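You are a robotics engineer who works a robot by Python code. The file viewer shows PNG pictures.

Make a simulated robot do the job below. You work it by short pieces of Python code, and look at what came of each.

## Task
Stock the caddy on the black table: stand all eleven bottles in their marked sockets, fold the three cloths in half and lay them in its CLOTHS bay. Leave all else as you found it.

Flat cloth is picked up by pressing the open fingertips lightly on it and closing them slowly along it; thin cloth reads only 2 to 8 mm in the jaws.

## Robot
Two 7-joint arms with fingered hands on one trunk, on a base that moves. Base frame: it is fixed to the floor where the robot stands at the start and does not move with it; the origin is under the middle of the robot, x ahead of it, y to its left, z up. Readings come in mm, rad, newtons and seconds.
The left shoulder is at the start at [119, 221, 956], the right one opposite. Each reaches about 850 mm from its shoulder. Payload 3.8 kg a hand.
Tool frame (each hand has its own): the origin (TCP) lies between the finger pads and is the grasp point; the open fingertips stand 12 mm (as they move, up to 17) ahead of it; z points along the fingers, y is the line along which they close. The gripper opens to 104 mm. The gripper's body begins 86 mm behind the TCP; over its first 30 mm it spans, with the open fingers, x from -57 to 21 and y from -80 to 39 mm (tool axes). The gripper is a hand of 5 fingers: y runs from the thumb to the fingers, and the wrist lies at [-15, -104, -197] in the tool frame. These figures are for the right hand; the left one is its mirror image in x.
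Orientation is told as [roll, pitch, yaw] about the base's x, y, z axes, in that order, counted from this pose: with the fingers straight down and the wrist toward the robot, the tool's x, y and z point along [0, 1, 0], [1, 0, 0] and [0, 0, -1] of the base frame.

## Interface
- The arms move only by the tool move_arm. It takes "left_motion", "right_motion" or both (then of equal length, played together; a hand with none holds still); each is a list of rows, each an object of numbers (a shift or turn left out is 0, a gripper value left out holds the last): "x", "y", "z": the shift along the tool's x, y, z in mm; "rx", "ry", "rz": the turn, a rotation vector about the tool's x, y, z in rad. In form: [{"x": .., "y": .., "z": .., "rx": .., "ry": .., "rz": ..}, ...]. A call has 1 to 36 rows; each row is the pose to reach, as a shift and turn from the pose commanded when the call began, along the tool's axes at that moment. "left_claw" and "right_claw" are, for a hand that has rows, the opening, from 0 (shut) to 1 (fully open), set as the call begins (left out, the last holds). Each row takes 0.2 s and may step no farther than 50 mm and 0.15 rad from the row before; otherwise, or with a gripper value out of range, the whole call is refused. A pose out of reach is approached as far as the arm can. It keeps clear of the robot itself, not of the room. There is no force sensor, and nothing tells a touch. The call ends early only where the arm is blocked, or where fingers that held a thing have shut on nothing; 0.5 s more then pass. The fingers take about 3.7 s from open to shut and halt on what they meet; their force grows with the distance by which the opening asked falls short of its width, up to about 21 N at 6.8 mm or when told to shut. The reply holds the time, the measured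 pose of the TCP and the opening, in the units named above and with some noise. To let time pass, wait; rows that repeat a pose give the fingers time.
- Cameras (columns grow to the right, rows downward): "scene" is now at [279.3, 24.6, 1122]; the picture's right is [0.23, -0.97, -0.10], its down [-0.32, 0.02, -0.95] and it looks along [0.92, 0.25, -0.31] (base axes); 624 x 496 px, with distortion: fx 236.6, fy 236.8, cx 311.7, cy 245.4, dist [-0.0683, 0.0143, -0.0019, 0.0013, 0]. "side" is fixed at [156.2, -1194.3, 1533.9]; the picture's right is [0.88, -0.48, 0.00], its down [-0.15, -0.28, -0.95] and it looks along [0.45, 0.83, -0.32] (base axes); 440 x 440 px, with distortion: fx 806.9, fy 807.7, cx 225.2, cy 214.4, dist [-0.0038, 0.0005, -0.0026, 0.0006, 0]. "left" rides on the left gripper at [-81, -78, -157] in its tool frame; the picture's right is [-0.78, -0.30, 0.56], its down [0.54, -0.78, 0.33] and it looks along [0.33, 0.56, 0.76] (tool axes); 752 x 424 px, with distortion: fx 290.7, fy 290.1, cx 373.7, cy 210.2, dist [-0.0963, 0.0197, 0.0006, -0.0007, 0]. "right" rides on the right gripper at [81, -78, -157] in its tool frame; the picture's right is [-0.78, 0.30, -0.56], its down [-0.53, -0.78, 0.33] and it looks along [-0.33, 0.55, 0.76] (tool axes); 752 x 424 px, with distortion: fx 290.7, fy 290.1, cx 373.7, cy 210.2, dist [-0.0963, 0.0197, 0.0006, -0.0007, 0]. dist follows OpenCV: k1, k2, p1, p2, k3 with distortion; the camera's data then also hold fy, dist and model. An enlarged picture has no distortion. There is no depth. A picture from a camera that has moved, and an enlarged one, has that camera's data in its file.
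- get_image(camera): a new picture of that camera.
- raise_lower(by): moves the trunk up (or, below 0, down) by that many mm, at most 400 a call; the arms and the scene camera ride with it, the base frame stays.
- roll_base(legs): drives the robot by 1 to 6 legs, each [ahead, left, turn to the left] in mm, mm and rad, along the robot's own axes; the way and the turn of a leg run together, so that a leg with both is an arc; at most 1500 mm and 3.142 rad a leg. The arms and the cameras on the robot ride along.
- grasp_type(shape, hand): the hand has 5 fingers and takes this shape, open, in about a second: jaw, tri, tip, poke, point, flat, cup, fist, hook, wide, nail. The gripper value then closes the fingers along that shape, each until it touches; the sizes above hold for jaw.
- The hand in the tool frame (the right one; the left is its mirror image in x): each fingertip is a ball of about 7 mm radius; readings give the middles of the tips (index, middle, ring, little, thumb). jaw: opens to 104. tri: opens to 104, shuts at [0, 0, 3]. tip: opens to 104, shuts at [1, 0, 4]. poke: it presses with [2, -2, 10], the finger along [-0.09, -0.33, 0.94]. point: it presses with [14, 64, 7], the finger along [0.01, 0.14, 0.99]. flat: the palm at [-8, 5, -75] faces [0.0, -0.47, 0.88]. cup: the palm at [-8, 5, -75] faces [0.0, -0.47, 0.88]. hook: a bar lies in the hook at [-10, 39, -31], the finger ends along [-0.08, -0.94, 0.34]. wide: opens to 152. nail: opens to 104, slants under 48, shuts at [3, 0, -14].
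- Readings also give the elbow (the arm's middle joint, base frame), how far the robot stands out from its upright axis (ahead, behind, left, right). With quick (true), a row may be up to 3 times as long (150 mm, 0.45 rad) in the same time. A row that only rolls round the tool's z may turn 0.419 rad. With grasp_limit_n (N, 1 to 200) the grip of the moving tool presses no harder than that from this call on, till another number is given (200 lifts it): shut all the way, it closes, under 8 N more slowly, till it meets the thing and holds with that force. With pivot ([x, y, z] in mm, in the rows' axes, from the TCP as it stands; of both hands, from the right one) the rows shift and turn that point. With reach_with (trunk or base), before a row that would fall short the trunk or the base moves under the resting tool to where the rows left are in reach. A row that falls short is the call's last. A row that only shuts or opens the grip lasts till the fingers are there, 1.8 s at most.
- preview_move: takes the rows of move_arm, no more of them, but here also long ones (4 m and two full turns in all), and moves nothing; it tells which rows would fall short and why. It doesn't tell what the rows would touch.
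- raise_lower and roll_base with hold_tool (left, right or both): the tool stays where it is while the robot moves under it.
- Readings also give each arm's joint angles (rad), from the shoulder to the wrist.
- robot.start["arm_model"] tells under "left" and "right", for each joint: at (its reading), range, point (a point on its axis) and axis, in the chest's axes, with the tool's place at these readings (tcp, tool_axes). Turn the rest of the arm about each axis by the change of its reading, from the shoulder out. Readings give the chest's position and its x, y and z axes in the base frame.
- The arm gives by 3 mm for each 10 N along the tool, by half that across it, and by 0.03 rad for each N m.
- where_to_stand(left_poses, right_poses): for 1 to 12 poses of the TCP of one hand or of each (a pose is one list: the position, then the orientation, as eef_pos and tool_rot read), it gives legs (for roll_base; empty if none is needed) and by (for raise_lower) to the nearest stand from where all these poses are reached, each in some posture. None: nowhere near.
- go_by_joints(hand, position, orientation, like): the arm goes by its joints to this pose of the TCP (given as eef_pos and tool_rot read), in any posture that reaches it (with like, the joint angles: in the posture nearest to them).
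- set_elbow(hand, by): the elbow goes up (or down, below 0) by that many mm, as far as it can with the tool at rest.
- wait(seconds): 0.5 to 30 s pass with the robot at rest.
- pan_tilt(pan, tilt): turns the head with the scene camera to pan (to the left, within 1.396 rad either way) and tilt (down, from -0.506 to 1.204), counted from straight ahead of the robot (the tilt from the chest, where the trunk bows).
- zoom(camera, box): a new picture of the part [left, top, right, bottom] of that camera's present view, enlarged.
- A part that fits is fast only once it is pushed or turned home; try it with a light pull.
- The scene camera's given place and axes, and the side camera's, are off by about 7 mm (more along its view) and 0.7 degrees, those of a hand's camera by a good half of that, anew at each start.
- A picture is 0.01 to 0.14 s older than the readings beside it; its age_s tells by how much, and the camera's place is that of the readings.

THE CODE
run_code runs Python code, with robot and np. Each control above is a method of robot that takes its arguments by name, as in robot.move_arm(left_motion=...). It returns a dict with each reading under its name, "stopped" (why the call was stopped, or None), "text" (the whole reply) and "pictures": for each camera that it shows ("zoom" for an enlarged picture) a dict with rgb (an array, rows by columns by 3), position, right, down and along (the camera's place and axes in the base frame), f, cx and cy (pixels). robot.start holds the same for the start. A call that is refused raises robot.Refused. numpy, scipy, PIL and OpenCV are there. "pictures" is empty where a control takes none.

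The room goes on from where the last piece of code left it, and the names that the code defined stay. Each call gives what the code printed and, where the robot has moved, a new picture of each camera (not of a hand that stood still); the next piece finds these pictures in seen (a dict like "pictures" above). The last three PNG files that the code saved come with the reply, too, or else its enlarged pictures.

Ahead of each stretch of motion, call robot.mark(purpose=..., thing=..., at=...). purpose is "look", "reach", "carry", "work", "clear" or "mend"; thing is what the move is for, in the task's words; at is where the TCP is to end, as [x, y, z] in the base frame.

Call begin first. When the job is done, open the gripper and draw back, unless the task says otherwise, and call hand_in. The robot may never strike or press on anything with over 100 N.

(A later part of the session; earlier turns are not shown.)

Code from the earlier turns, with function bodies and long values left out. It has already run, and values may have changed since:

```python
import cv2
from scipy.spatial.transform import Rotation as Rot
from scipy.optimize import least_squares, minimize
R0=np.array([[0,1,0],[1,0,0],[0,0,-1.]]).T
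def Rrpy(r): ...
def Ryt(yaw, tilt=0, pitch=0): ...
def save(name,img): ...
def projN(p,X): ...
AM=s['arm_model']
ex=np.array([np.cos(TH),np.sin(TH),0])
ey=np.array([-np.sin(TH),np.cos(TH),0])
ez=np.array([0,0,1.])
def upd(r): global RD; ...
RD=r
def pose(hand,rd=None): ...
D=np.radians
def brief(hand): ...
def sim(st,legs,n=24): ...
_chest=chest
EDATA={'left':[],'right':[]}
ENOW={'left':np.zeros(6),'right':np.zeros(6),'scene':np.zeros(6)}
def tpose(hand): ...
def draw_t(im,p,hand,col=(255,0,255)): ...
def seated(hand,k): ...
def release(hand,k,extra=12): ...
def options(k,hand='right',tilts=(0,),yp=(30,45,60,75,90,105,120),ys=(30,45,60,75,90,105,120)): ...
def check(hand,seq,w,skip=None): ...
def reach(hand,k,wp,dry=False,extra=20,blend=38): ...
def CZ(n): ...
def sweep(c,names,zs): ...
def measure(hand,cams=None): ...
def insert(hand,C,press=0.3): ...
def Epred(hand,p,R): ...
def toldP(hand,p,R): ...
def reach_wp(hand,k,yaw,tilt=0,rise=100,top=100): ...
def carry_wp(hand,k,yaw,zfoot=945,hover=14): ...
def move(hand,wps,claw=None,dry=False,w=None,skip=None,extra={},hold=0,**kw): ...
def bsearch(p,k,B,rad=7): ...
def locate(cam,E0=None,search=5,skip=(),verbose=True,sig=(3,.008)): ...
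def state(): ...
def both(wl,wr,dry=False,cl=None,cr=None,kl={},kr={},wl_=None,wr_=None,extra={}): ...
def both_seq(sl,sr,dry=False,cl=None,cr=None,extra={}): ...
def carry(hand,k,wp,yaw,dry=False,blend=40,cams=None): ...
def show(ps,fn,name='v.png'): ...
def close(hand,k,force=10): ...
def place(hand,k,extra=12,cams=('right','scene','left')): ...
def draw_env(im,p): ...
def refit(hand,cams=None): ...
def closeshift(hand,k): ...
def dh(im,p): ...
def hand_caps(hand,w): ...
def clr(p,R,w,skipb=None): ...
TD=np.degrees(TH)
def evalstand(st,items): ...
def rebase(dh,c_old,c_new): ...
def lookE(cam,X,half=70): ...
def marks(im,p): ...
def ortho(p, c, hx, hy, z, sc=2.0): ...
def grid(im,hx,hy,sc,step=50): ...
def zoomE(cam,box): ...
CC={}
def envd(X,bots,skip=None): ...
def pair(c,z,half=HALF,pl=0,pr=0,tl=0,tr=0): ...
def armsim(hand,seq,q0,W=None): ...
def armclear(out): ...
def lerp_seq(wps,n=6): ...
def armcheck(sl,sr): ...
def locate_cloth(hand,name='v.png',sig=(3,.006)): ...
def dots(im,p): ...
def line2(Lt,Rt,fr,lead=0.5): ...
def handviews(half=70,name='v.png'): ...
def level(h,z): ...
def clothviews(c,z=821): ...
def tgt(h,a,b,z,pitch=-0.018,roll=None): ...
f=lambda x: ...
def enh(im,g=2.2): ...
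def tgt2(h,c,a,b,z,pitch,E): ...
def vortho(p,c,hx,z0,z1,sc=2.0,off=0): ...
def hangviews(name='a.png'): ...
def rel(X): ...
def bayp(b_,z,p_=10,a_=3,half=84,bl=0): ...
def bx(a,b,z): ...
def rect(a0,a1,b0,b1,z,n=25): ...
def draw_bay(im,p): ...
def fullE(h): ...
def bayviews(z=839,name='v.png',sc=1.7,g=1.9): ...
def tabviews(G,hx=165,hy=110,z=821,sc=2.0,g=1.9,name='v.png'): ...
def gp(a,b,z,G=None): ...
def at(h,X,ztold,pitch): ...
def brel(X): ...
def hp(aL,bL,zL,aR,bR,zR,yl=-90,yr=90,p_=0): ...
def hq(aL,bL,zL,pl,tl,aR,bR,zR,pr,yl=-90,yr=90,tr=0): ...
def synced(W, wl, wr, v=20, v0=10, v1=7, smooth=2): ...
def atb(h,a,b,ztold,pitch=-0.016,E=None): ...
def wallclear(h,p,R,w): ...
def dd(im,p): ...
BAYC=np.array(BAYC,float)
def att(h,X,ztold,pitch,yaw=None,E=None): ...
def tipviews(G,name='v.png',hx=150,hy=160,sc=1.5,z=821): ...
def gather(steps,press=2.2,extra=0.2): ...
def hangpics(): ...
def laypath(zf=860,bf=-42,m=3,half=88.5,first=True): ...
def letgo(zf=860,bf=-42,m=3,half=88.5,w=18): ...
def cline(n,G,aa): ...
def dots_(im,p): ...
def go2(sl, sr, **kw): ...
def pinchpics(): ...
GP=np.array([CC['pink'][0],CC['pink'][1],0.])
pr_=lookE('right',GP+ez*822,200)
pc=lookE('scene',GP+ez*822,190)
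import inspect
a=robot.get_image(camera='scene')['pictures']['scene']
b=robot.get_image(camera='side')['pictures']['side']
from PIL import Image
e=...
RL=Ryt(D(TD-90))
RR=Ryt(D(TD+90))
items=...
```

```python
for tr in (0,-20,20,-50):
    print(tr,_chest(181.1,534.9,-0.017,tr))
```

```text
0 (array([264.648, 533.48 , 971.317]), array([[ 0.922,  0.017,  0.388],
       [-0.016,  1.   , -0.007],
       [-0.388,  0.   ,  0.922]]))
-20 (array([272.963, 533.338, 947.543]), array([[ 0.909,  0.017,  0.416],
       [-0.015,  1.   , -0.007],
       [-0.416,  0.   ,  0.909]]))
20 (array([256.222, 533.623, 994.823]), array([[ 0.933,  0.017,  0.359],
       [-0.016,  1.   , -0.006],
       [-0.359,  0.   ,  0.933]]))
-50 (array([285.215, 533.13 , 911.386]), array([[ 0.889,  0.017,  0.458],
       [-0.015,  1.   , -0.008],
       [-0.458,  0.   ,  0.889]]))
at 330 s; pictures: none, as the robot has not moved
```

```python
print(_chest(181.1,534.9,-0.017,114))
TR=114
for st in [(262,670,0),(262,620,0),(275,580,0),(285,540,0),(262,640,-0.1),(181,535,-0.017)]:
    print(st); evalstand((*st,TR),items)
```

```text
(array([ 215.408,  534.317, 1101.611]), array([[ 0.975,  0.017,  0.219],
       [-0.017,  1.   , -0.004],
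       [-0.219,  0.   ,  0.976]]))
(262, 670, 0)
pinch    L [ 1.6  0.5 -1.3  0.7  1.9 -1.4 -1.4] 0 [ 602.1 1001.9 1043.3]  R [ 1.6  0.1 -1.5  1.3  1.7 -1.  -0.5] 0 [ 624.2  456.6 1043.6]
lift     L [ 1.8  0.5 -1.2  0.7  1.9 -1.6 -1.2] 0 [ 608.   997.8 1107.1]  R [ 1.9  0.1 -1.4  1.3  1.9 -1.1 -0.4] 0 [ 626.9  459.4 1121.9]
over     L [ 1.9 -0.  -1.5  1.5  1.6 -1.  -0. ] 0 [ 625.   861.7 1127.4]  R [ 1.7  1.9 -1.2  2.5  2.4 -1.4 -1.1] 14 [ 259.6  165.9 1112.2]
lay      L [ 1.6 -0.4 -1.6  1.1  1.4 -0.7 -0.1] 20 [ 595.8  762.9 1052.6]  R [ 1.6  2.1 -1.5  2.3  2.1 -1.4 -1.6] 0 [ 211.7  184.2 1123.3]
(262, 620, 0)
pinch    L [ 1.6  0.5 -1.2  0.6  1.9 -1.5 -1.5] 0 [ 601.   956.4 1047.8]  R [ 1.6 -0.1 -1.5  1.1  1.7 -1.  -0.5] 0 [ 618.7  459.4 1048. ]
lift     L [ 1.8  0.5 -1.2  0.5  1.9 -1.7 -1.4] 0 [ 606.2  951.5 1112.8]  R [ 1.9 -0.1 -1.5  1.1  1.9 -1.1 -0.5] 0 [ 619.8  462.2 1125.3]
over     L [ 1.9  0.2 -1.4  1.6  1.6 -1.1 -0. ] 0 [ 626.1  861.5 1124.5]  R [ 1.7  1.7 -1.2  2.5  2.4 -1.4 -0.9] 30 [ 323.9  105.9 1106.4]
lay      L [ 1.7 -0.3 -1.6  1.2  1.4 -0.7 -0.1] 0 [ 608.   738.1 1061.5]  R [ 1.6  2.1 -1.4  2.4  2.1 -1.3 -1.4] 0 [ 219.2  130.9 1123.6]
(275, 580, 0)
pinch    L [ 1.6  0.6 -1.2  0.6  1.9 -1.5 -1.5] 0 [ 602.   940.6 1046.9]  R [ 1.6 -0.2 -1.6  1.   1.7 -0.9 -0.5] 0 [ 620.8  458.5 1050.8]
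lift     L [ 1.8  0.6 -1.2  0.6  1.9 -1.7 -1.4] 0 [ 607.9  936.3 1110.3]  R [ 1.9 -0.3 -1.5  0.9  1.9 -1.1 -0.5] 0 [ 620.9  461.3 1127.7]
over     L [ 1.9  0.3 -1.4  1.8  1.6 -1.1 -0. ] 0 [ 633.5  862.4 1122.3]  R [ 1.7  1.5 -1.2  2.5  2.3 -1.3 -0.7] 46 [ 395.6   69.4 1100.6]
lay      L [ 1.7 -0.1 -1.6  1.4  1.3 -0.7  0. ] 0 [ 633.6  743.2 1058.7]  R [ 1.4  2.1 -1.3  2.5  2.1 -1.3 -1.3] 12 [ 245.3   88.  1140.1]
(285, 540, 0)
pinch    L [ 1.6  0.6 -1.2  0.6  1.9 -1.6 -1.6] 0 [ 606.   911.7 1049. ]  R [ 1.6 -0.4 -1.6  0.9  1.7 -0.9 -0.5] 8 [ 618.8  447.2 1052.1]
lift     L [ 1.8  0.6 -1.2  0.5  1.9 -1.8 -1.5] 0 [ 611.9  907.  1112.6]  R [ 2.  -0.4 -1.6  0.9  2.  -1.  -0.5] 9 [ 617.3  447.2 1142.5]
over     L [ 1.9  0.4 -1.4  1.9  1.6 -1.1 -0. ] 0 [ 632.5  861.7 1118.5]  R [ 1.7  1.3 -1.2  2.5  2.3 -1.3 -0.5] 54 [ 469.9   47.6 1098.5]
lay      L [ 1.7  0.  -1.6  1.6  1.3 -0.8  0.1] 0 [ 648.3  745.2 1052.9]  R [ 1.3  1.9 -1.2  2.5  2.2 -1.2 -1.2] 34 [ 289.4   37.2 1139.1]
(262, 640, -0.1)
pinch    L [ 1.5  0.7 -1.2  0.9  2.  -1.4 -1.4] 0 [ 602.4 1004.8 1041.7]  R [ 1.6 -0.2 -1.5  1.   1.8 -1.  -0.6] 0 [ 596.6  471.2 1047.9]
lift     L [ 1.8  0.7 -1.2  0.8  2.  -1.6 -1.2] 0 [ 609.9 1001.  1099.8]  R [ 1.9 -0.2 -1.4  1.   1.9 -1.1 -0.6] 0 [ 597.8  474.  1125.1]
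over     L [ 1.9  0.2 -1.5  1.7  1.6 -1.1  0. ] 0 [ 648.1  864.9 1126.2]  R [ 1.7  1.6 -1.2  2.5  2.3 -1.4 -0.9] 11 [ 291.3  120.2 1104. ]
lay      L [ 1.7 -0.2 -1.6  1.2  1.4 -0.7 -0. ] 0 [ 626.8  741.9 1063.1]  R [ 1.5  1.9 -1.4  2.3  2.1 -1.4 -1.4] 0 [ 217.2  136.  1115.5]
(181, 535, -0.017)
pinch    L [ 1.7  0.4 -1.2  0.2  1.9 -1.4 -1.8] 57 [ 536.2  843.9 1067. ]  R [ 1.6 -0.4 -1.6  0.7  1.9 -0.8 -0.8] 54 [ 513.1  436.5 1051.9]
lift     L [ 1.9  0.4 -1.3  0.2  1.9 -1.6 -1.7] 59 [ 534.6  845.2 1129.1]  R [ 1.9 -0.4 -1.6  0.7  2.1 -0.9 -0.7] 53 [ 514.1  436.5 1127.7]
over     L [ 1.8  0.4 -1.4  1.6  1.7 -1.1 -0.3] 0 [ 540.9  830.7 1107.6]  R [ 1.7  1.2 -1.2  2.4  2.1 -1.2 -0.5] 0 [ 369.    44.3 1095.8]
lay      L [ 1.6 -0.  -1.5  1.2  1.6 -0.8 -0.4] 0 [ 545.7  716.9 1050.7]  R [ 1.5  1.6 -1.3  2.3  2.  -1.3 -1. ] 0 [ 264.7   19.5 1094.8]
at 330 s; pictures: none, as the robot has not moved
```

```python
st0=RD['robot x, y, heading']; st1=(262,670,0.0)
def toold(p,R,s0=st0,s1=st1):
    Q=Rot.from_euler('z',s0[2]-s1[2]).as_matrix(); return Q@(p-np.array([s1[0],s1[1],0]))+np.array([s0[0],s0[1],0]),Q@R
EL=np.array([1.8,0.1,-1.7,0.012,0.002,0.003]); ER=np.array([5,-6.7,-3.5,-0.014,0.002,-0.007])
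HL=att('left',gp(93,-1,0,GP),880,-0.018,E=EL); HR=att('right',gp(-87,4,0,GP),883,-0.012,E=ER)
TL=toold(*HL); TRr=toold(*HR); print(f(HL[0]),f(HR[0]),f(TL[0]),f(TRr[0]))
pl,Rl=pose('left'); pr,Rr_=pose('right')
wl=[(np.array([650,350,915.]),Rl),(np.array([665,560,915.]),TL[1]),(np.array([735,690,900.]),TL[1]),TL]
wr=[(np.array([505,342,917.]),Rr_),(np.array([500,550,917.]),TRr[1]),(np.array([558,680,902.]),TRr[1]),TRr]
sl,sr=synced(None,wl,wr,v=42,v0=16,v1=12); print(len(sl))
both_seq(sl,sr,dry=True,cl=45/104,cr=45/104); armcheck(sl,sr)
```

```text
[919.4 864.5 880. ] [736.2 865.  883. ] [841.7 718.2 880. ] [658.6 721.8 883. ]
15
L hand 36cad 48cad 31cad 32cad 37cad 47cad 78cad 81tab 78tab 58car 46car 35car 36car 42car 44car
R hand 33cad 44cad 32cad 32cad 37cad 45cad 74cad 82tab 79tab 74tab 68tab 62tab 55tab 50tab 48tab
between [54, 55, 55, 56, 58, 59, 61, 63, 65, 67, 67, 66, 65, 64, 64]
every row is in reach
left arm 155tab end elbow [ 525.7  870.2 1061.6] [ 1.68  0.52 -1.32  0.75  2.01 -1.46 -1.33]
right arm 49tea end elbow [ 542.1  317.8 1049.4] [ 1.66  0.06 -1.42  1.33  1.68 -1.07 -0.45]
at 330 s; pictures: scene, side
```

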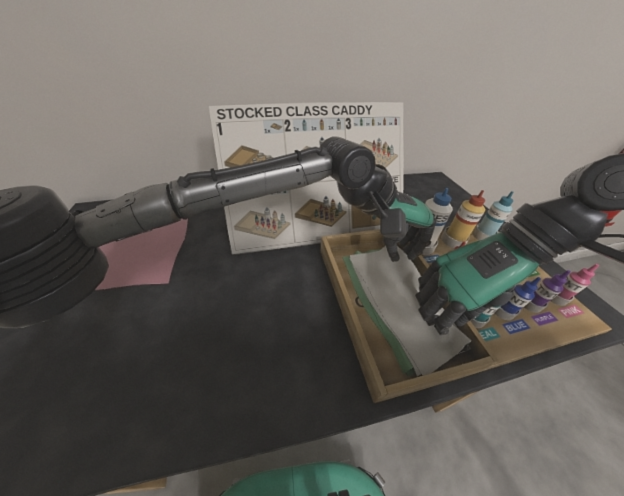

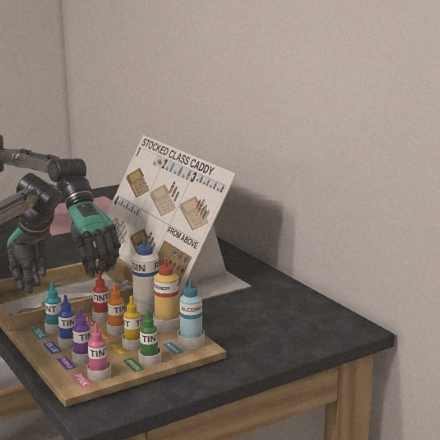

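```python
wl=[(np.array([648,350,917.]),Rl),(np.array([660,570,915.]),TL[1]),(np.array([728,702,898.]),TL[1]),TL]
wr=[(np.array([505,342,919.]),Rr_),(np.array([497,560,917.]),TRr[1]),(np.array([552,692,900.]),TRr[1]),TRr]
sl,sr=synced(None,wl,wr,v=42,v0=16,v1=12)
print(check('left',sl,45))
robot.mark(purpose='reach',thing='pink cloth',at=[float(x) for x in np.round(gp(93,-1,833,GP))])
both_seq(sl,sr,cl=45/104,cr=45/104)
if not RD['stopped'] and np.linalg.norm(pose('left')[0]-TL[0])<5 and np.linalg.norm(pose('right')[0]-TRr[0])<5:
    st0=RD['robot x, y, heading']
    r=minimize(lambda l:np.sum((sim(st0,[l])[-1]-np.array(st1))**2*np.array([1,1,1e5])),[79,138,0.017],method='Nelder-Mead'); leg=[float(x) for x in r.x]; print(leg)
    upd(robot.roll_base(legs=[leg])); s=RD['robot x, y, heading']; print(s,RD['stopped'],RD['chest position'])
    rebase(s[2]-st0[2],st0[:2],s[:2]); brief('left'); brief('right'); print(ENOW)
```

```text
hand 36cad 50cad 33cad 33cad 39cad 47cad 76cad 82tab 79tab 71car 62car 49car 41car 42car 44car 44car
left t 334.1 stop None pos [842.0, 718.5, 879.7] rot [0.0, -0.016, -1.527] open 42.8 q [ 1.67  0.52 -1.29  0.75  1.98 -1.47 -1.32] elbow [526.1, 869.9, 1058.9]
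miss [ 0.3  0.3 -0.3]
right t 334.1 stop None pos [660.1, 721.6, 883.4] rot [0.002, -0.014, 1.625] open 43.1 q [ 1.69  0.06 -1.46  1.32  1.73 -1.04 -0.46] elbow [544.1, 316.9, 1059.1]
miss [ 1.5 -0.2  0.4]
[79.74970952866857, 135.78436633494977, 0.016999925249269954]
[264.2, 669.1, 0.008] None [297.3, 667.3, 1091.6]
left t 336.1 stop None pos [919.5, 865.8, 880.0] rot [0.0, -0.016, -1.508] open 42.8 q [ 1.66  0.52 -1.29  0.76  1.98 -1.47 -1.32] elbow [601.1, 1011.9, 1059.0]
right t 336.1 stop None pos [737.8, 864.7, 883.5] rot [0.002, -0.014, 1.644] open 43.1 q [ 1.69  0.06 -1.46  1.32  1.73 -1.04 -0.46] elbow [629.0, 457.9, 1058.9]
{'left': array([ 1.51 , -0.015, -1.271,  0.006, -0.001, -0.   ]), 'right': array([ 3.2  , -6.415, -3.145, -0.013,  0.   , -0.007]), 'scene': array([0., 0., 0., 0., 0., 0.]), 'side': array([0., 0., 0., 0., 0., 0.])}
at 336 s; pictures: scene, right, left, side
```

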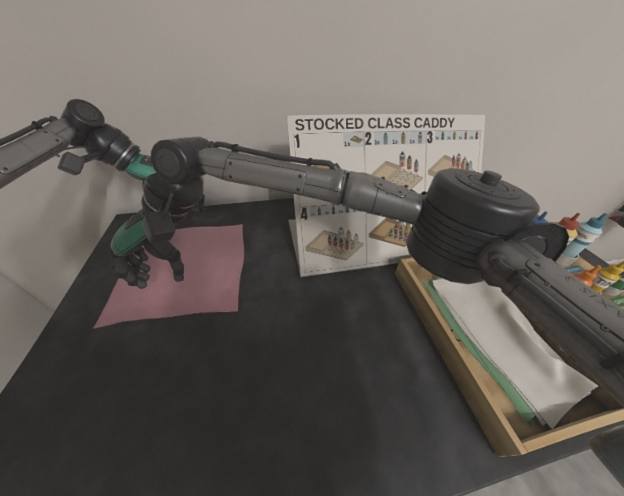

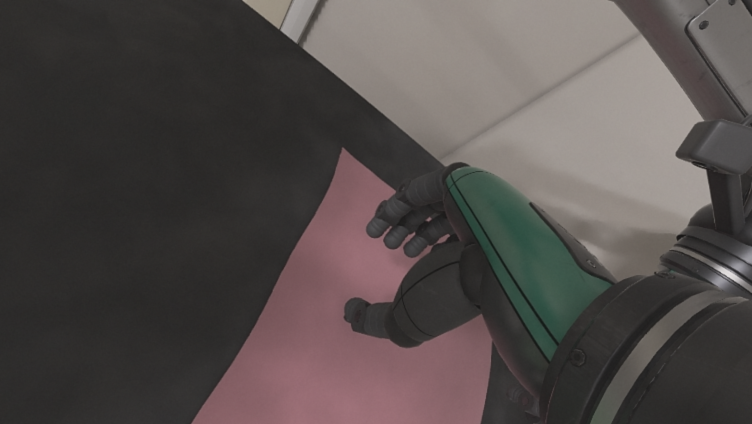

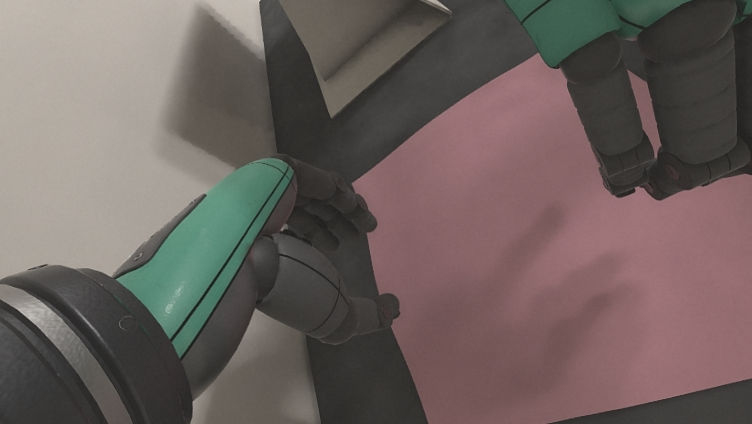

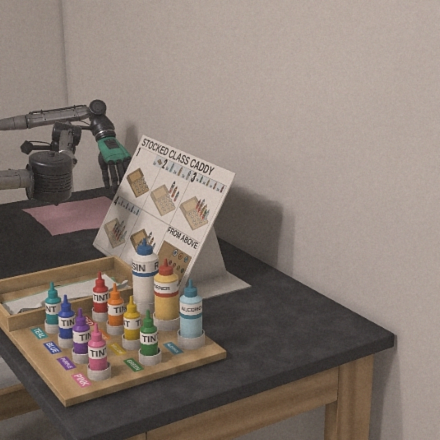

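```python
ims=[]
for h in('left','right'):
    q=locate_cloth(h); im=np.ascontiguousarray(enh(q['rgb'],1.5)).copy()
    for u in projN(q,q['_pts']): cv2.circle(im,(int(round(u[0])),int(round(u[1]))),1,(0,255,0),-1)
    draw_t(im,q,h); ims.append(im)
save('a.png',np.hstack(ims))
ps=tipviews(GP)
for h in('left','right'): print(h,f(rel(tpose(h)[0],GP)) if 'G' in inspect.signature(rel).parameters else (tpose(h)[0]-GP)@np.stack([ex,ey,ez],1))
```

```text
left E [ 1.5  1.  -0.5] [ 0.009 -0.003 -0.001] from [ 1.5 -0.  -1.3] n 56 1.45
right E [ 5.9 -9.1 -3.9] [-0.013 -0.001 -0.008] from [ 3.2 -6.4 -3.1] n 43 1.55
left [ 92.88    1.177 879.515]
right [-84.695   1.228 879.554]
at 336 s; pictures: a.png, v.png
```

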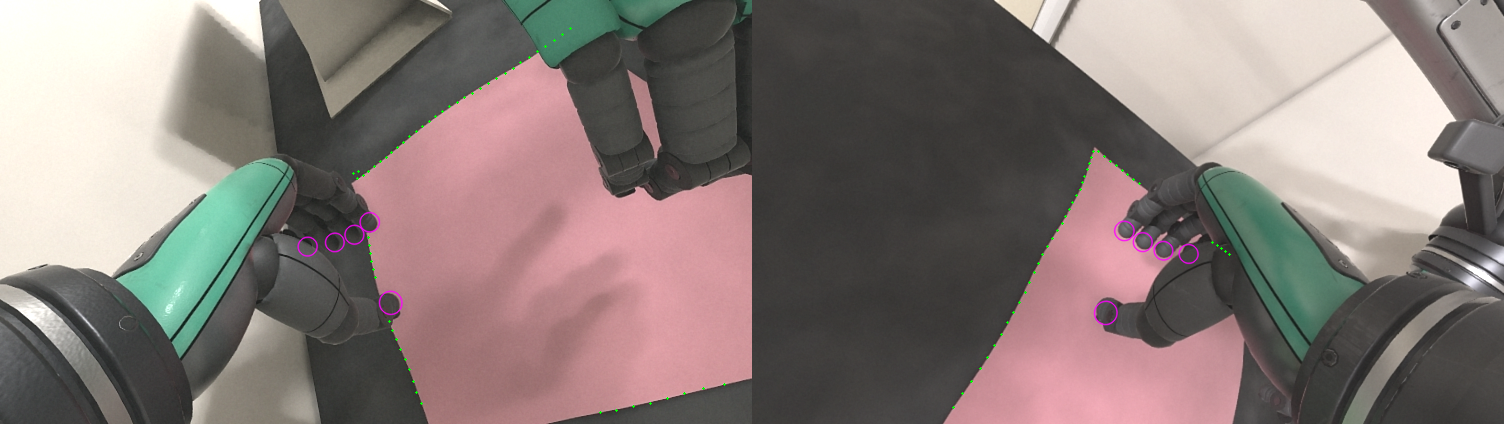

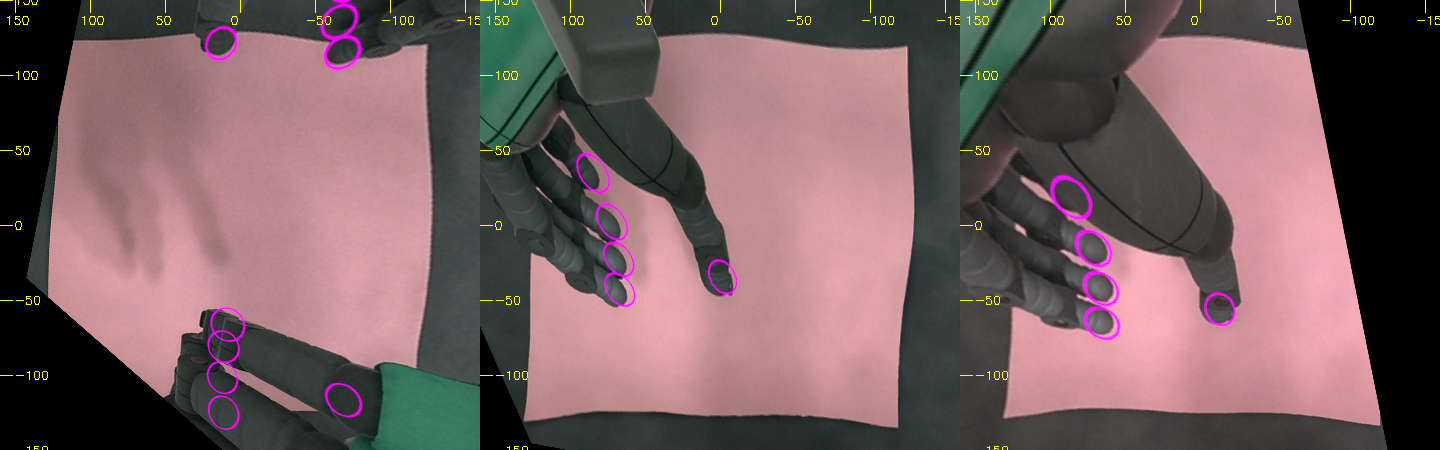

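```python
def avgpose(n=6):
    rs=[robot.get_image(camera='side') for i in range(n)]; out={}
    for h in('left','right'):
        if h+'_eef_pos' not in rs[0]: return None
        P=np.array([r[h+'_eef_pos'] for r in rs]); A=np.array([r[h+'_tool_rot'] for r in rs]); out[h]=(P.mean(0),Rrpy(A.mean(0))); print(h,np.round(P.mean(0),2),np.round(P.std(0),2),np.round(A.mean(0),4))
    return out
o=avgpose(); print(o is None)
CMD=o if o else {'left':pose('left'),'right':pose('right')}
EL=ENOW['left'].copy(); ER=ENOW['right'].copy(); ER[:3]=[5.5,-8.3,-3.7]; EL[:3]=[1.5,0.7,-0.8]
PL=att('left',gp(93,-0.5,0,GP),829.2,-0.018,E=EL); PR=att('right',gp(-87,4,0,GP),834.6,-0.012,E=ER)
print(f(PL[0]),f(PR[0]),np.round(Rot.from_matrix(PL[1]@R0.T).as_euler('xyz'),3),np.round(Rot.from_matrix(PR[1]@R0.T).as_euler('xyz'),3))
sl,sr=line2(PL,PR,[0.3,0.62,0.85,0.96,1.0],lead=0.6)
robot.mark(purpose='reach',thing='pink cloth',at=[float(x) for x in np.round(PL[0])])
go2(sl,sr)
pinchpics()
```

```text
True
[919.7 864.4 829.2] [735.7 866.6 834.6] [-0.004 -0.018 -1.507] [ 0.    -0.012  1.642]
left 337.3 None [919.9, 864.1, 829.5] [0.0, -0.015, -1.506] open 42.8 miss [ 0.2 -0.3  0.3]
right 337.3 None [736.0, 867.0, 835.8] [0.002, -0.016, 1.642] open 43.4 miss [0.3 0.4 1.2]
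at 337 s; pictures: scene, right, left, side, a.png
```

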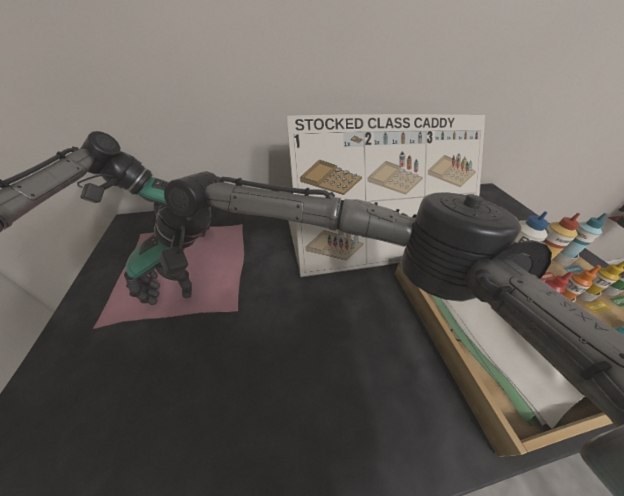

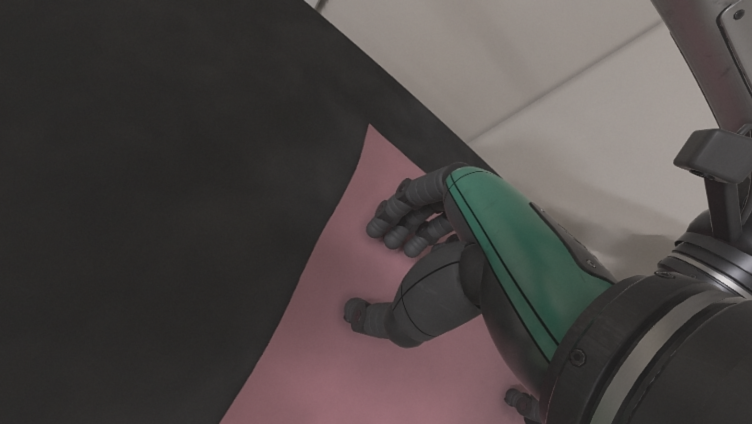

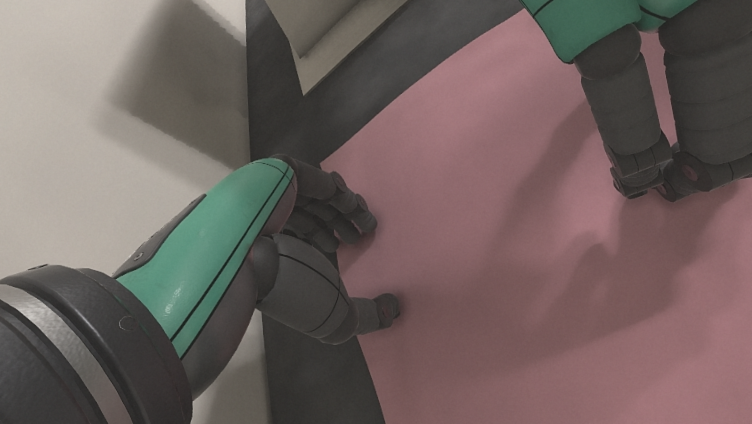

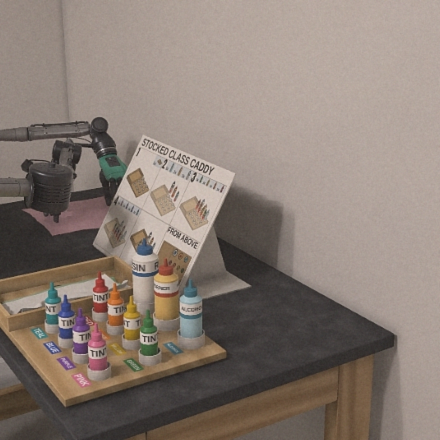

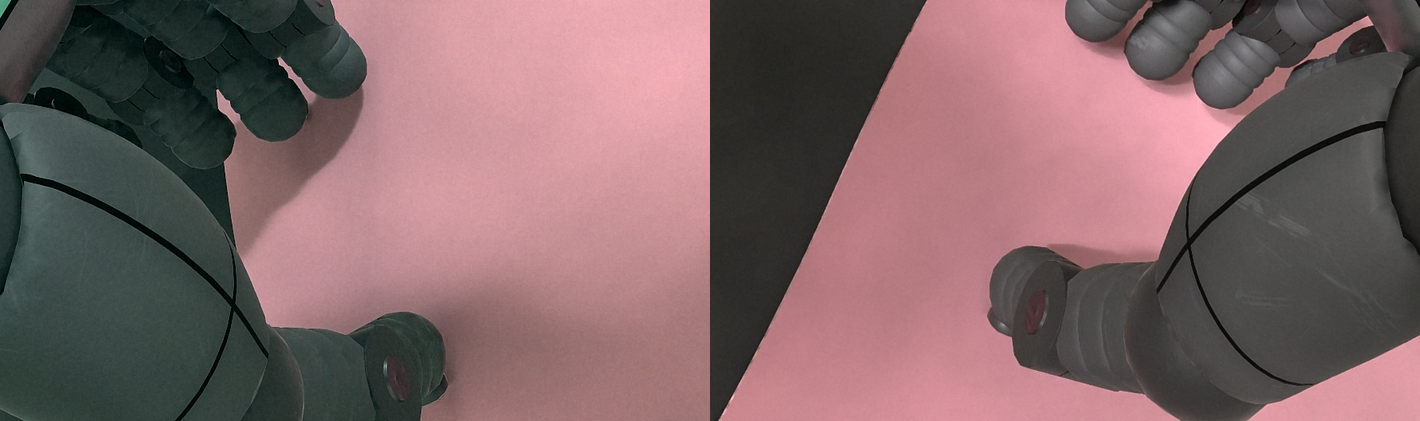

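```python
print(RD['left_fingertips'],RD['right_fingertips'])
robot.mark(purpose='reach',thing='pink cloth',at=[float(x) for x in np.round(PL[0])])
PL=(PL[0]-ez*1.0,PL[1])
go2([PL],[PR]); print(RD['left_fingertips'],RD['right_fingertips'])
pinchpics()
```

```text
[[-5.2, 30.0, 3.8], [10.3, 28.5, 4.0], [26.6, 30.1, 0.4], [42.5, 31.8, -12.4], [-0.6, -30.0, 3.5]] [[6.2, 28.7, 4.0], [-11.2, 29.2, 4.0], [-28.3, 30.1, -0.2], [-43.0, 32.2, -12.0], [-0.3, -30.4, 3.3]]
left 337.5 None [920.0, 864.0, 829.2] [0.002, -0.016, -1.508] open 43.1 miss [ 0.3 -0.4  1. ]
right 337.5 None [736.0, 867.0, 835.8] [0.002, -0.014, 1.642] open 43.4 miss [0.3 0.4 1.2]
[[-5.2, 30.0, 3.8], [10.3, 28.5, 4.0], [26.6, 30.1, 0.4], [42.5, 31.8, -12.4], [-0.6, -30.0, 3.5]] [[6.2, 28.7, 4.0], [-11.2, 29.2, 4.0], [-28.3, 30.1, -0.2], [-43.0, 32.2, -12.0], [-0.3, -30.4, 3.3]]
at 338 s; pictures: scene, side, a.png
```

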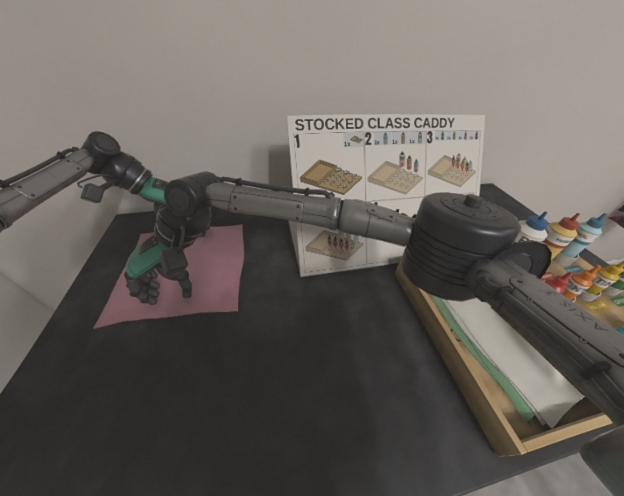

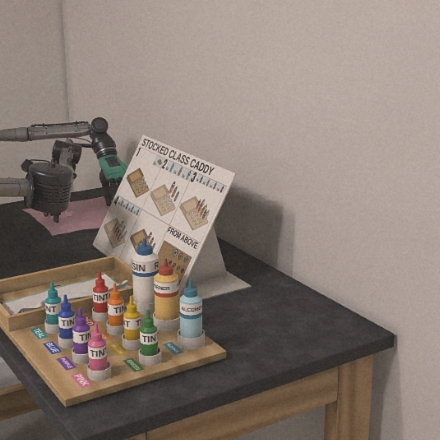

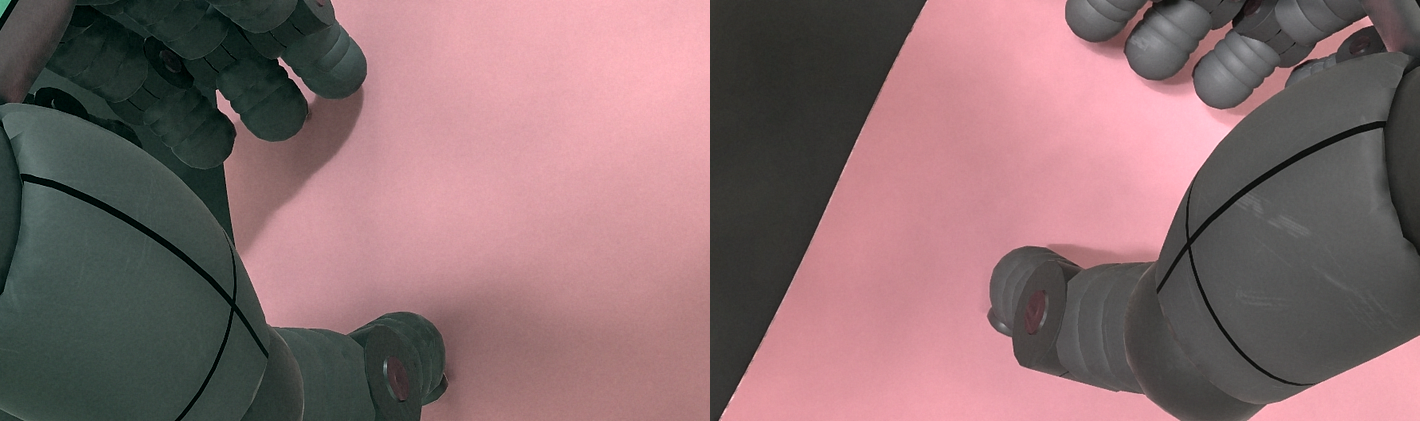

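```python
robot.mark(purpose='work',thing='pink cloth',at=[float(x) for x in np.round(PL[0])])
fr=[0.2,0.4,0.6,0.8,1,1]
go2([(PL[0]-ez*0.5*t,PL[1]) for t in fr],[(PR[0]-ez*0.3*t,PR[1]) for t in fr],left_claw=17/104,right_claw=17/104)
print(RD['left_fingertips'],RD['right_fingertips'])
pinchpics(); ps=tipviews(GP)
```

```text
left 339.5 stopped in row 6 (left hand): the held thing left the tool; the commanded pose is now the measured one [919.9, 864.5, 828.7] [0.002, -0.016, -1.506] open 16.1 miss [0.2 0.1 1. ]
right 339.5 stopped in row 6 (left hand): the held thing left the tool; the commanded pose is now the measured one [735.4, 867.0, 835.3] [0.0, -0.014, 1.642] open 12.1 miss [-0.3  0.4  1. ]
[[-6.1, 16.2, 4.3], [10.6, 14.9, 3.5], [27.1, 16.0, -0.6], [42.0, 17.5, -12.3], [-0.4, -15.7, 3.1]] [[6.1, 10.9, 3.2], [-11.1, 13.2, 3.5], [-28.4, 9.0, 1.0], [-42.0, 10.7, -12.0], [0.5, -10.8, 2.1]]
at 340 s; pictures: scene, right, left, side, a.png, v.png
```

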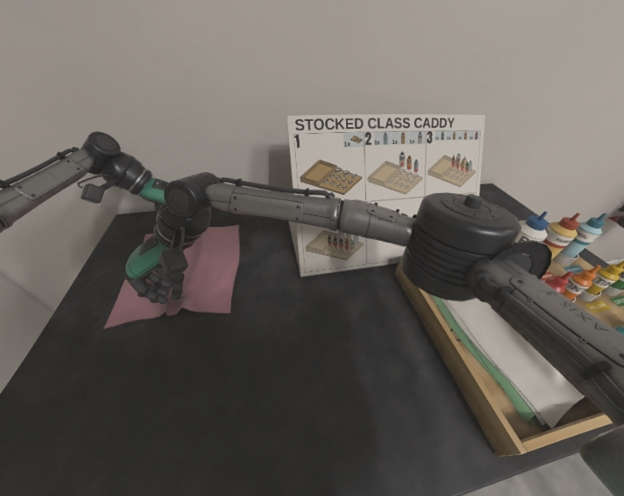

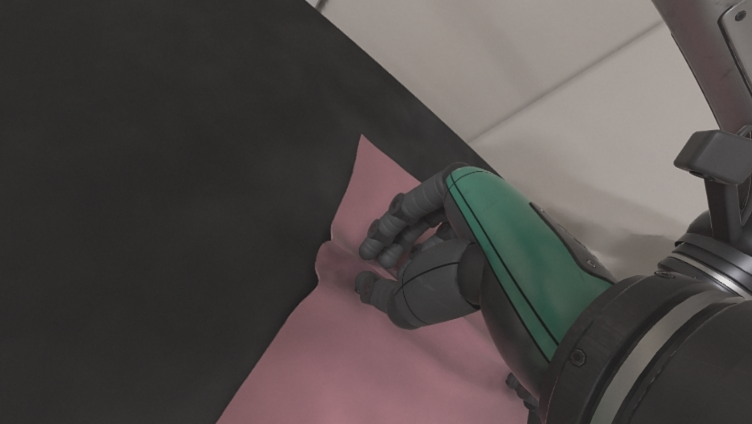

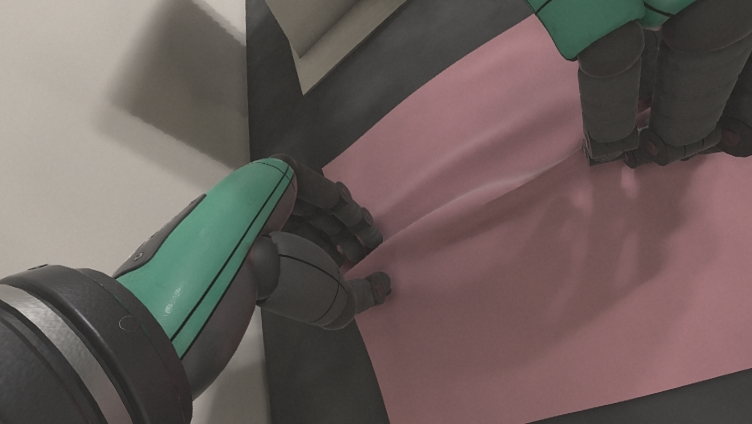

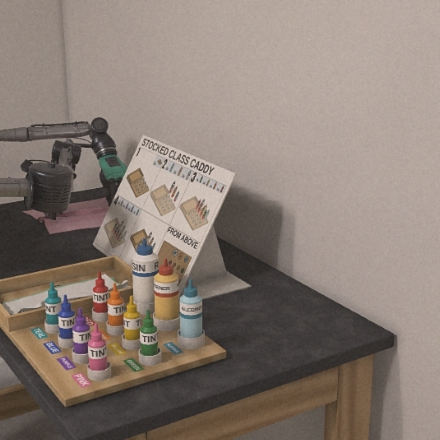

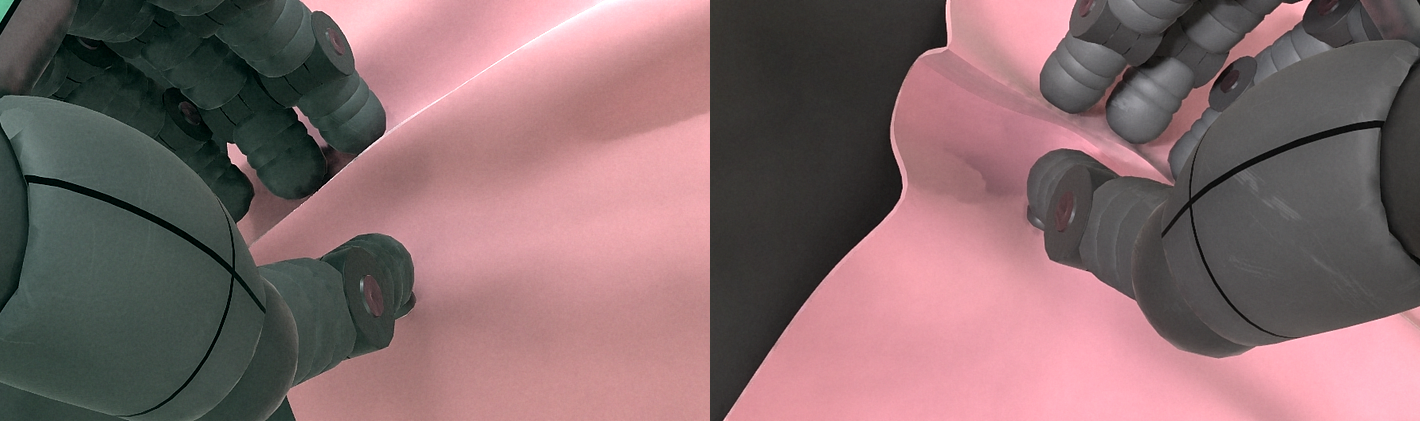

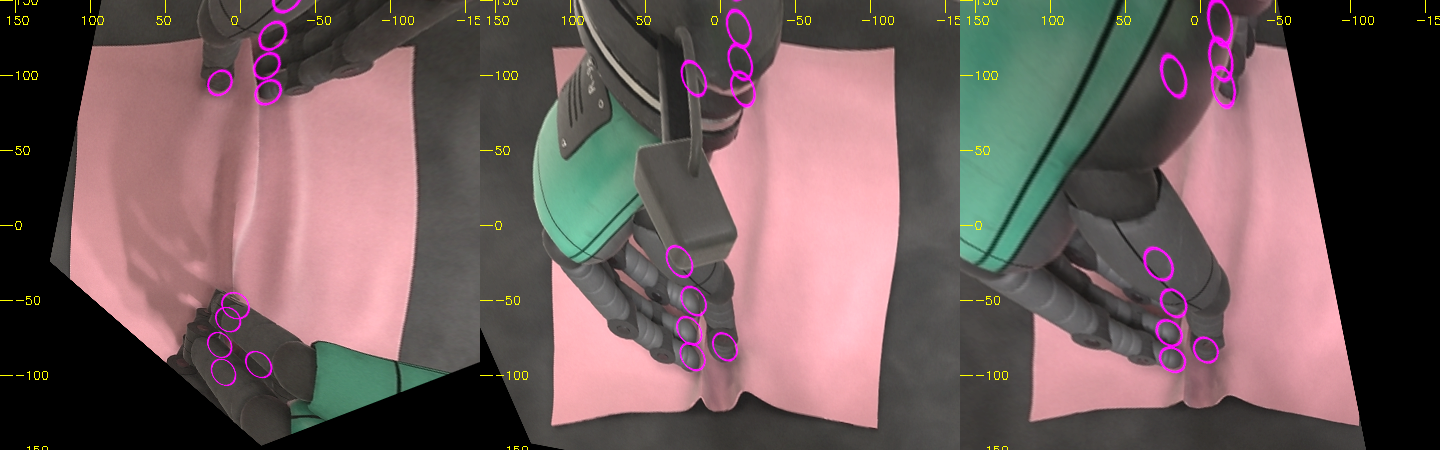

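```python
for h in('left','right'): brief(h)
a=lookE('scene',tpose('right')[0]-ez*5-ex*15,45); b=lookE('left',tpose('right')[0]-ez*5,45); c=lookE('right',tpose('right')[0]-ez*5,25); d=lookE('left',tpose('left')[0]-ez*5,25); e=lookE('side',tpose('right')[0]-ez*5,70)
save('a.png',np.hstack([enh(a['rgb'],2.0)[:424],enh(b['rgb'],2.0)])); save('b.png',np.hstack([enh(c['rgb'],2.0),enh(d['rgb'],2.0)])); save('c.png',enh(e['rgb'],2.0))
```

```text
left t 339.5 stop stopped in row 6 (left hand): the held thing left the tool; the commanded pose is now the measured one pos [919.9, 864.5, 828.7] rot [0.002, -0.016, -1.506] open 16.1 q [ 1.58  0.5  -1.27  0.72  1.95 -1.41 -1.38] elbow [599.8, 1006.1, 1035.8]
right t 339.5 stop stopped in row 6 (left hand): the held thing left the tool; the commanded pose is now the measured one pos [735.4, 867.0, 835.3] rot [0.0, -0.014, 1.642] open 12.1 q [ 1.61  0.06 -1.5   1.31  1.67 -0.98 -0.48] elbow [625.9, 460.0, 1033.0]
Traceback (most recent call last):
  File "code210", line 3, in <module>
    save('a.png',np.hstack([enh(a['rgb'],2.0)[:424],enh(b['rgb'],2.0)])); save('b.png',np.hstack([enh(c['rgb'],2.0),enh(d['rgb'],2.0)])); save('c.png',enh(e['rgb'],2.0))
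                 ~~~~~~~~~^^^^^^^^^^^^^^^^^^^^^^^^^^^^^^^^^^^^^^^^^^^^^
ValueError: all the input array dimensions except for the concatenation axis must match exactly, but along dimension 0, the array at index 0 has size 424 and the array at index 1 has size 421
at 340 s; pictures: 1423_zoom.png, 1425_zoom.png, 1427_zoom.png
```

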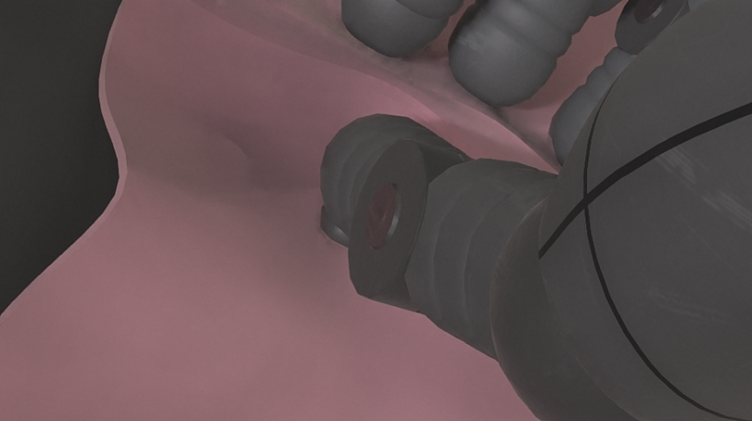

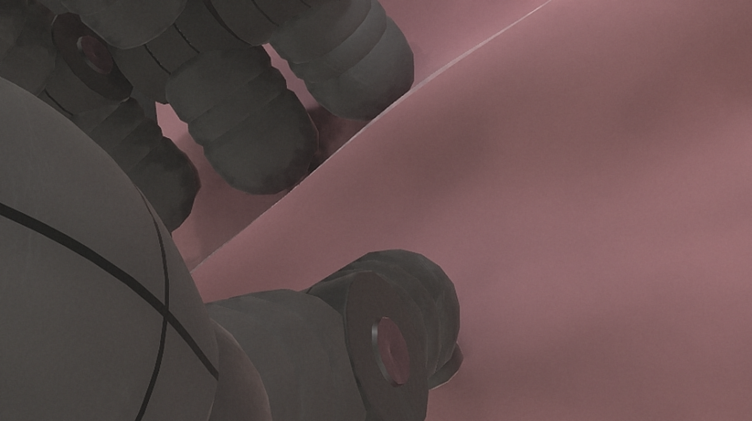

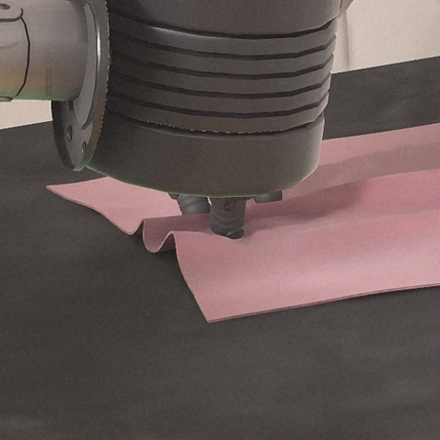

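```python
save('a.png',enh(a['rgb'],2.0)); save('b.png',enh(b['rgb'],2.0))
e=lookE('side',tpose('right')[0]-ez*5-ex*15,40); save('c.png',enh(e['rgb'],2.0))
```

```text
at 340 s; pictures: a.png, b.png, c.png
```

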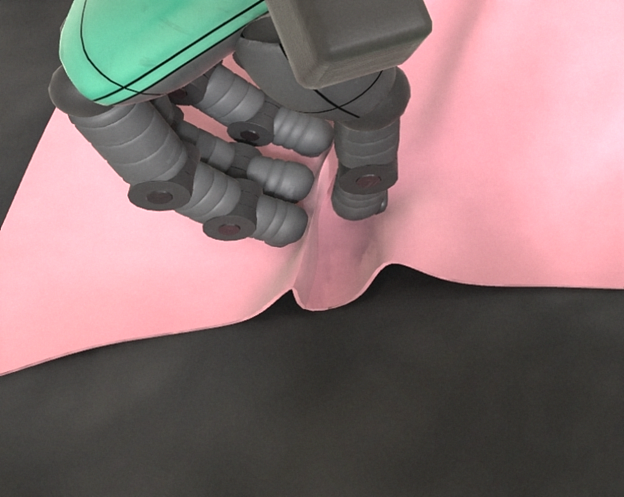

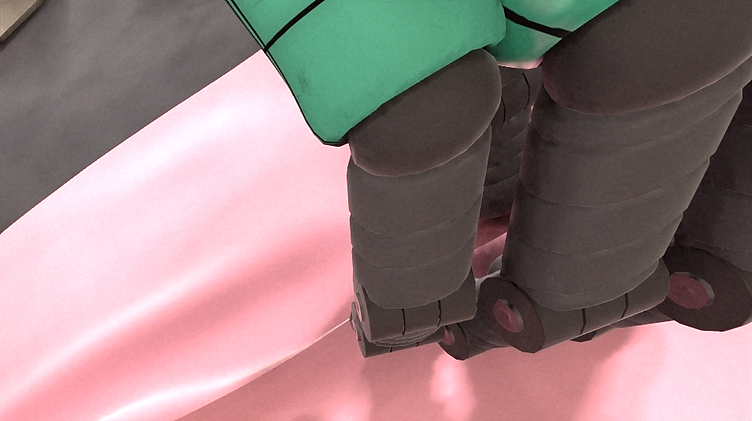

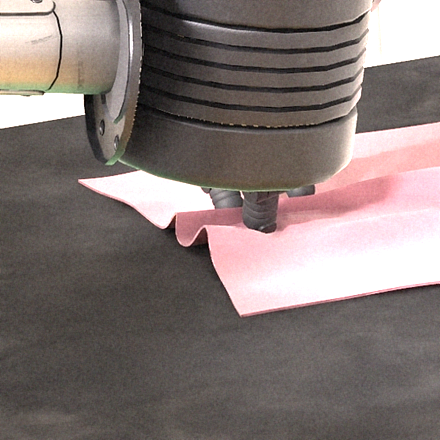

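```python
robot.mark(purpose='work',thing='pink cloth',at=[float(x) for x in np.round(PL[0])])
CMD={'left':pose('left'),'right':pose('right')}; PL=CMD['left']; PR=CMD['right']
go2([PL,PL],[PR,PR],left_claw=0.0,right_claw=0.0)
print(RD['left_fingertips'],RD['right_fingertips'])
pinchpics(); ps=tipviews(GP)
a=lookE('scene',tpose('right')[0]-ez*5-ex*15,45); save('b.png',enh(a['rgb'],1.7))
```

```text
left 341.2 None [920.3, 863.9, 830.4] [0.002, -0.018, -1.506] open 0.0 miss [ 0.4 -0.6  1.7]
right 341.2 None [735.5, 866.8, 835.4] [0.002, -0.014, 1.642] open 5.6 miss [ 0.1 -0.2  0.1]
[[-8.3, 5.6, 4.1], [11.3, 4.5, 4.4], [26.7, 0.2, 0.0], [43.3, 1.6, -11.4], [-0.3, -9.2, 5.0]] [[7.4, 9.0, 2.9], [-11.1, 7.2, 3.4], [-27.9, 2.7, 0.9], [-43.5, 7.2, -12.4], [-0.8, -3.3, 0.7]]
at 341 s; pictures: scene, right, left, side, a.png, v.png, b.png
```

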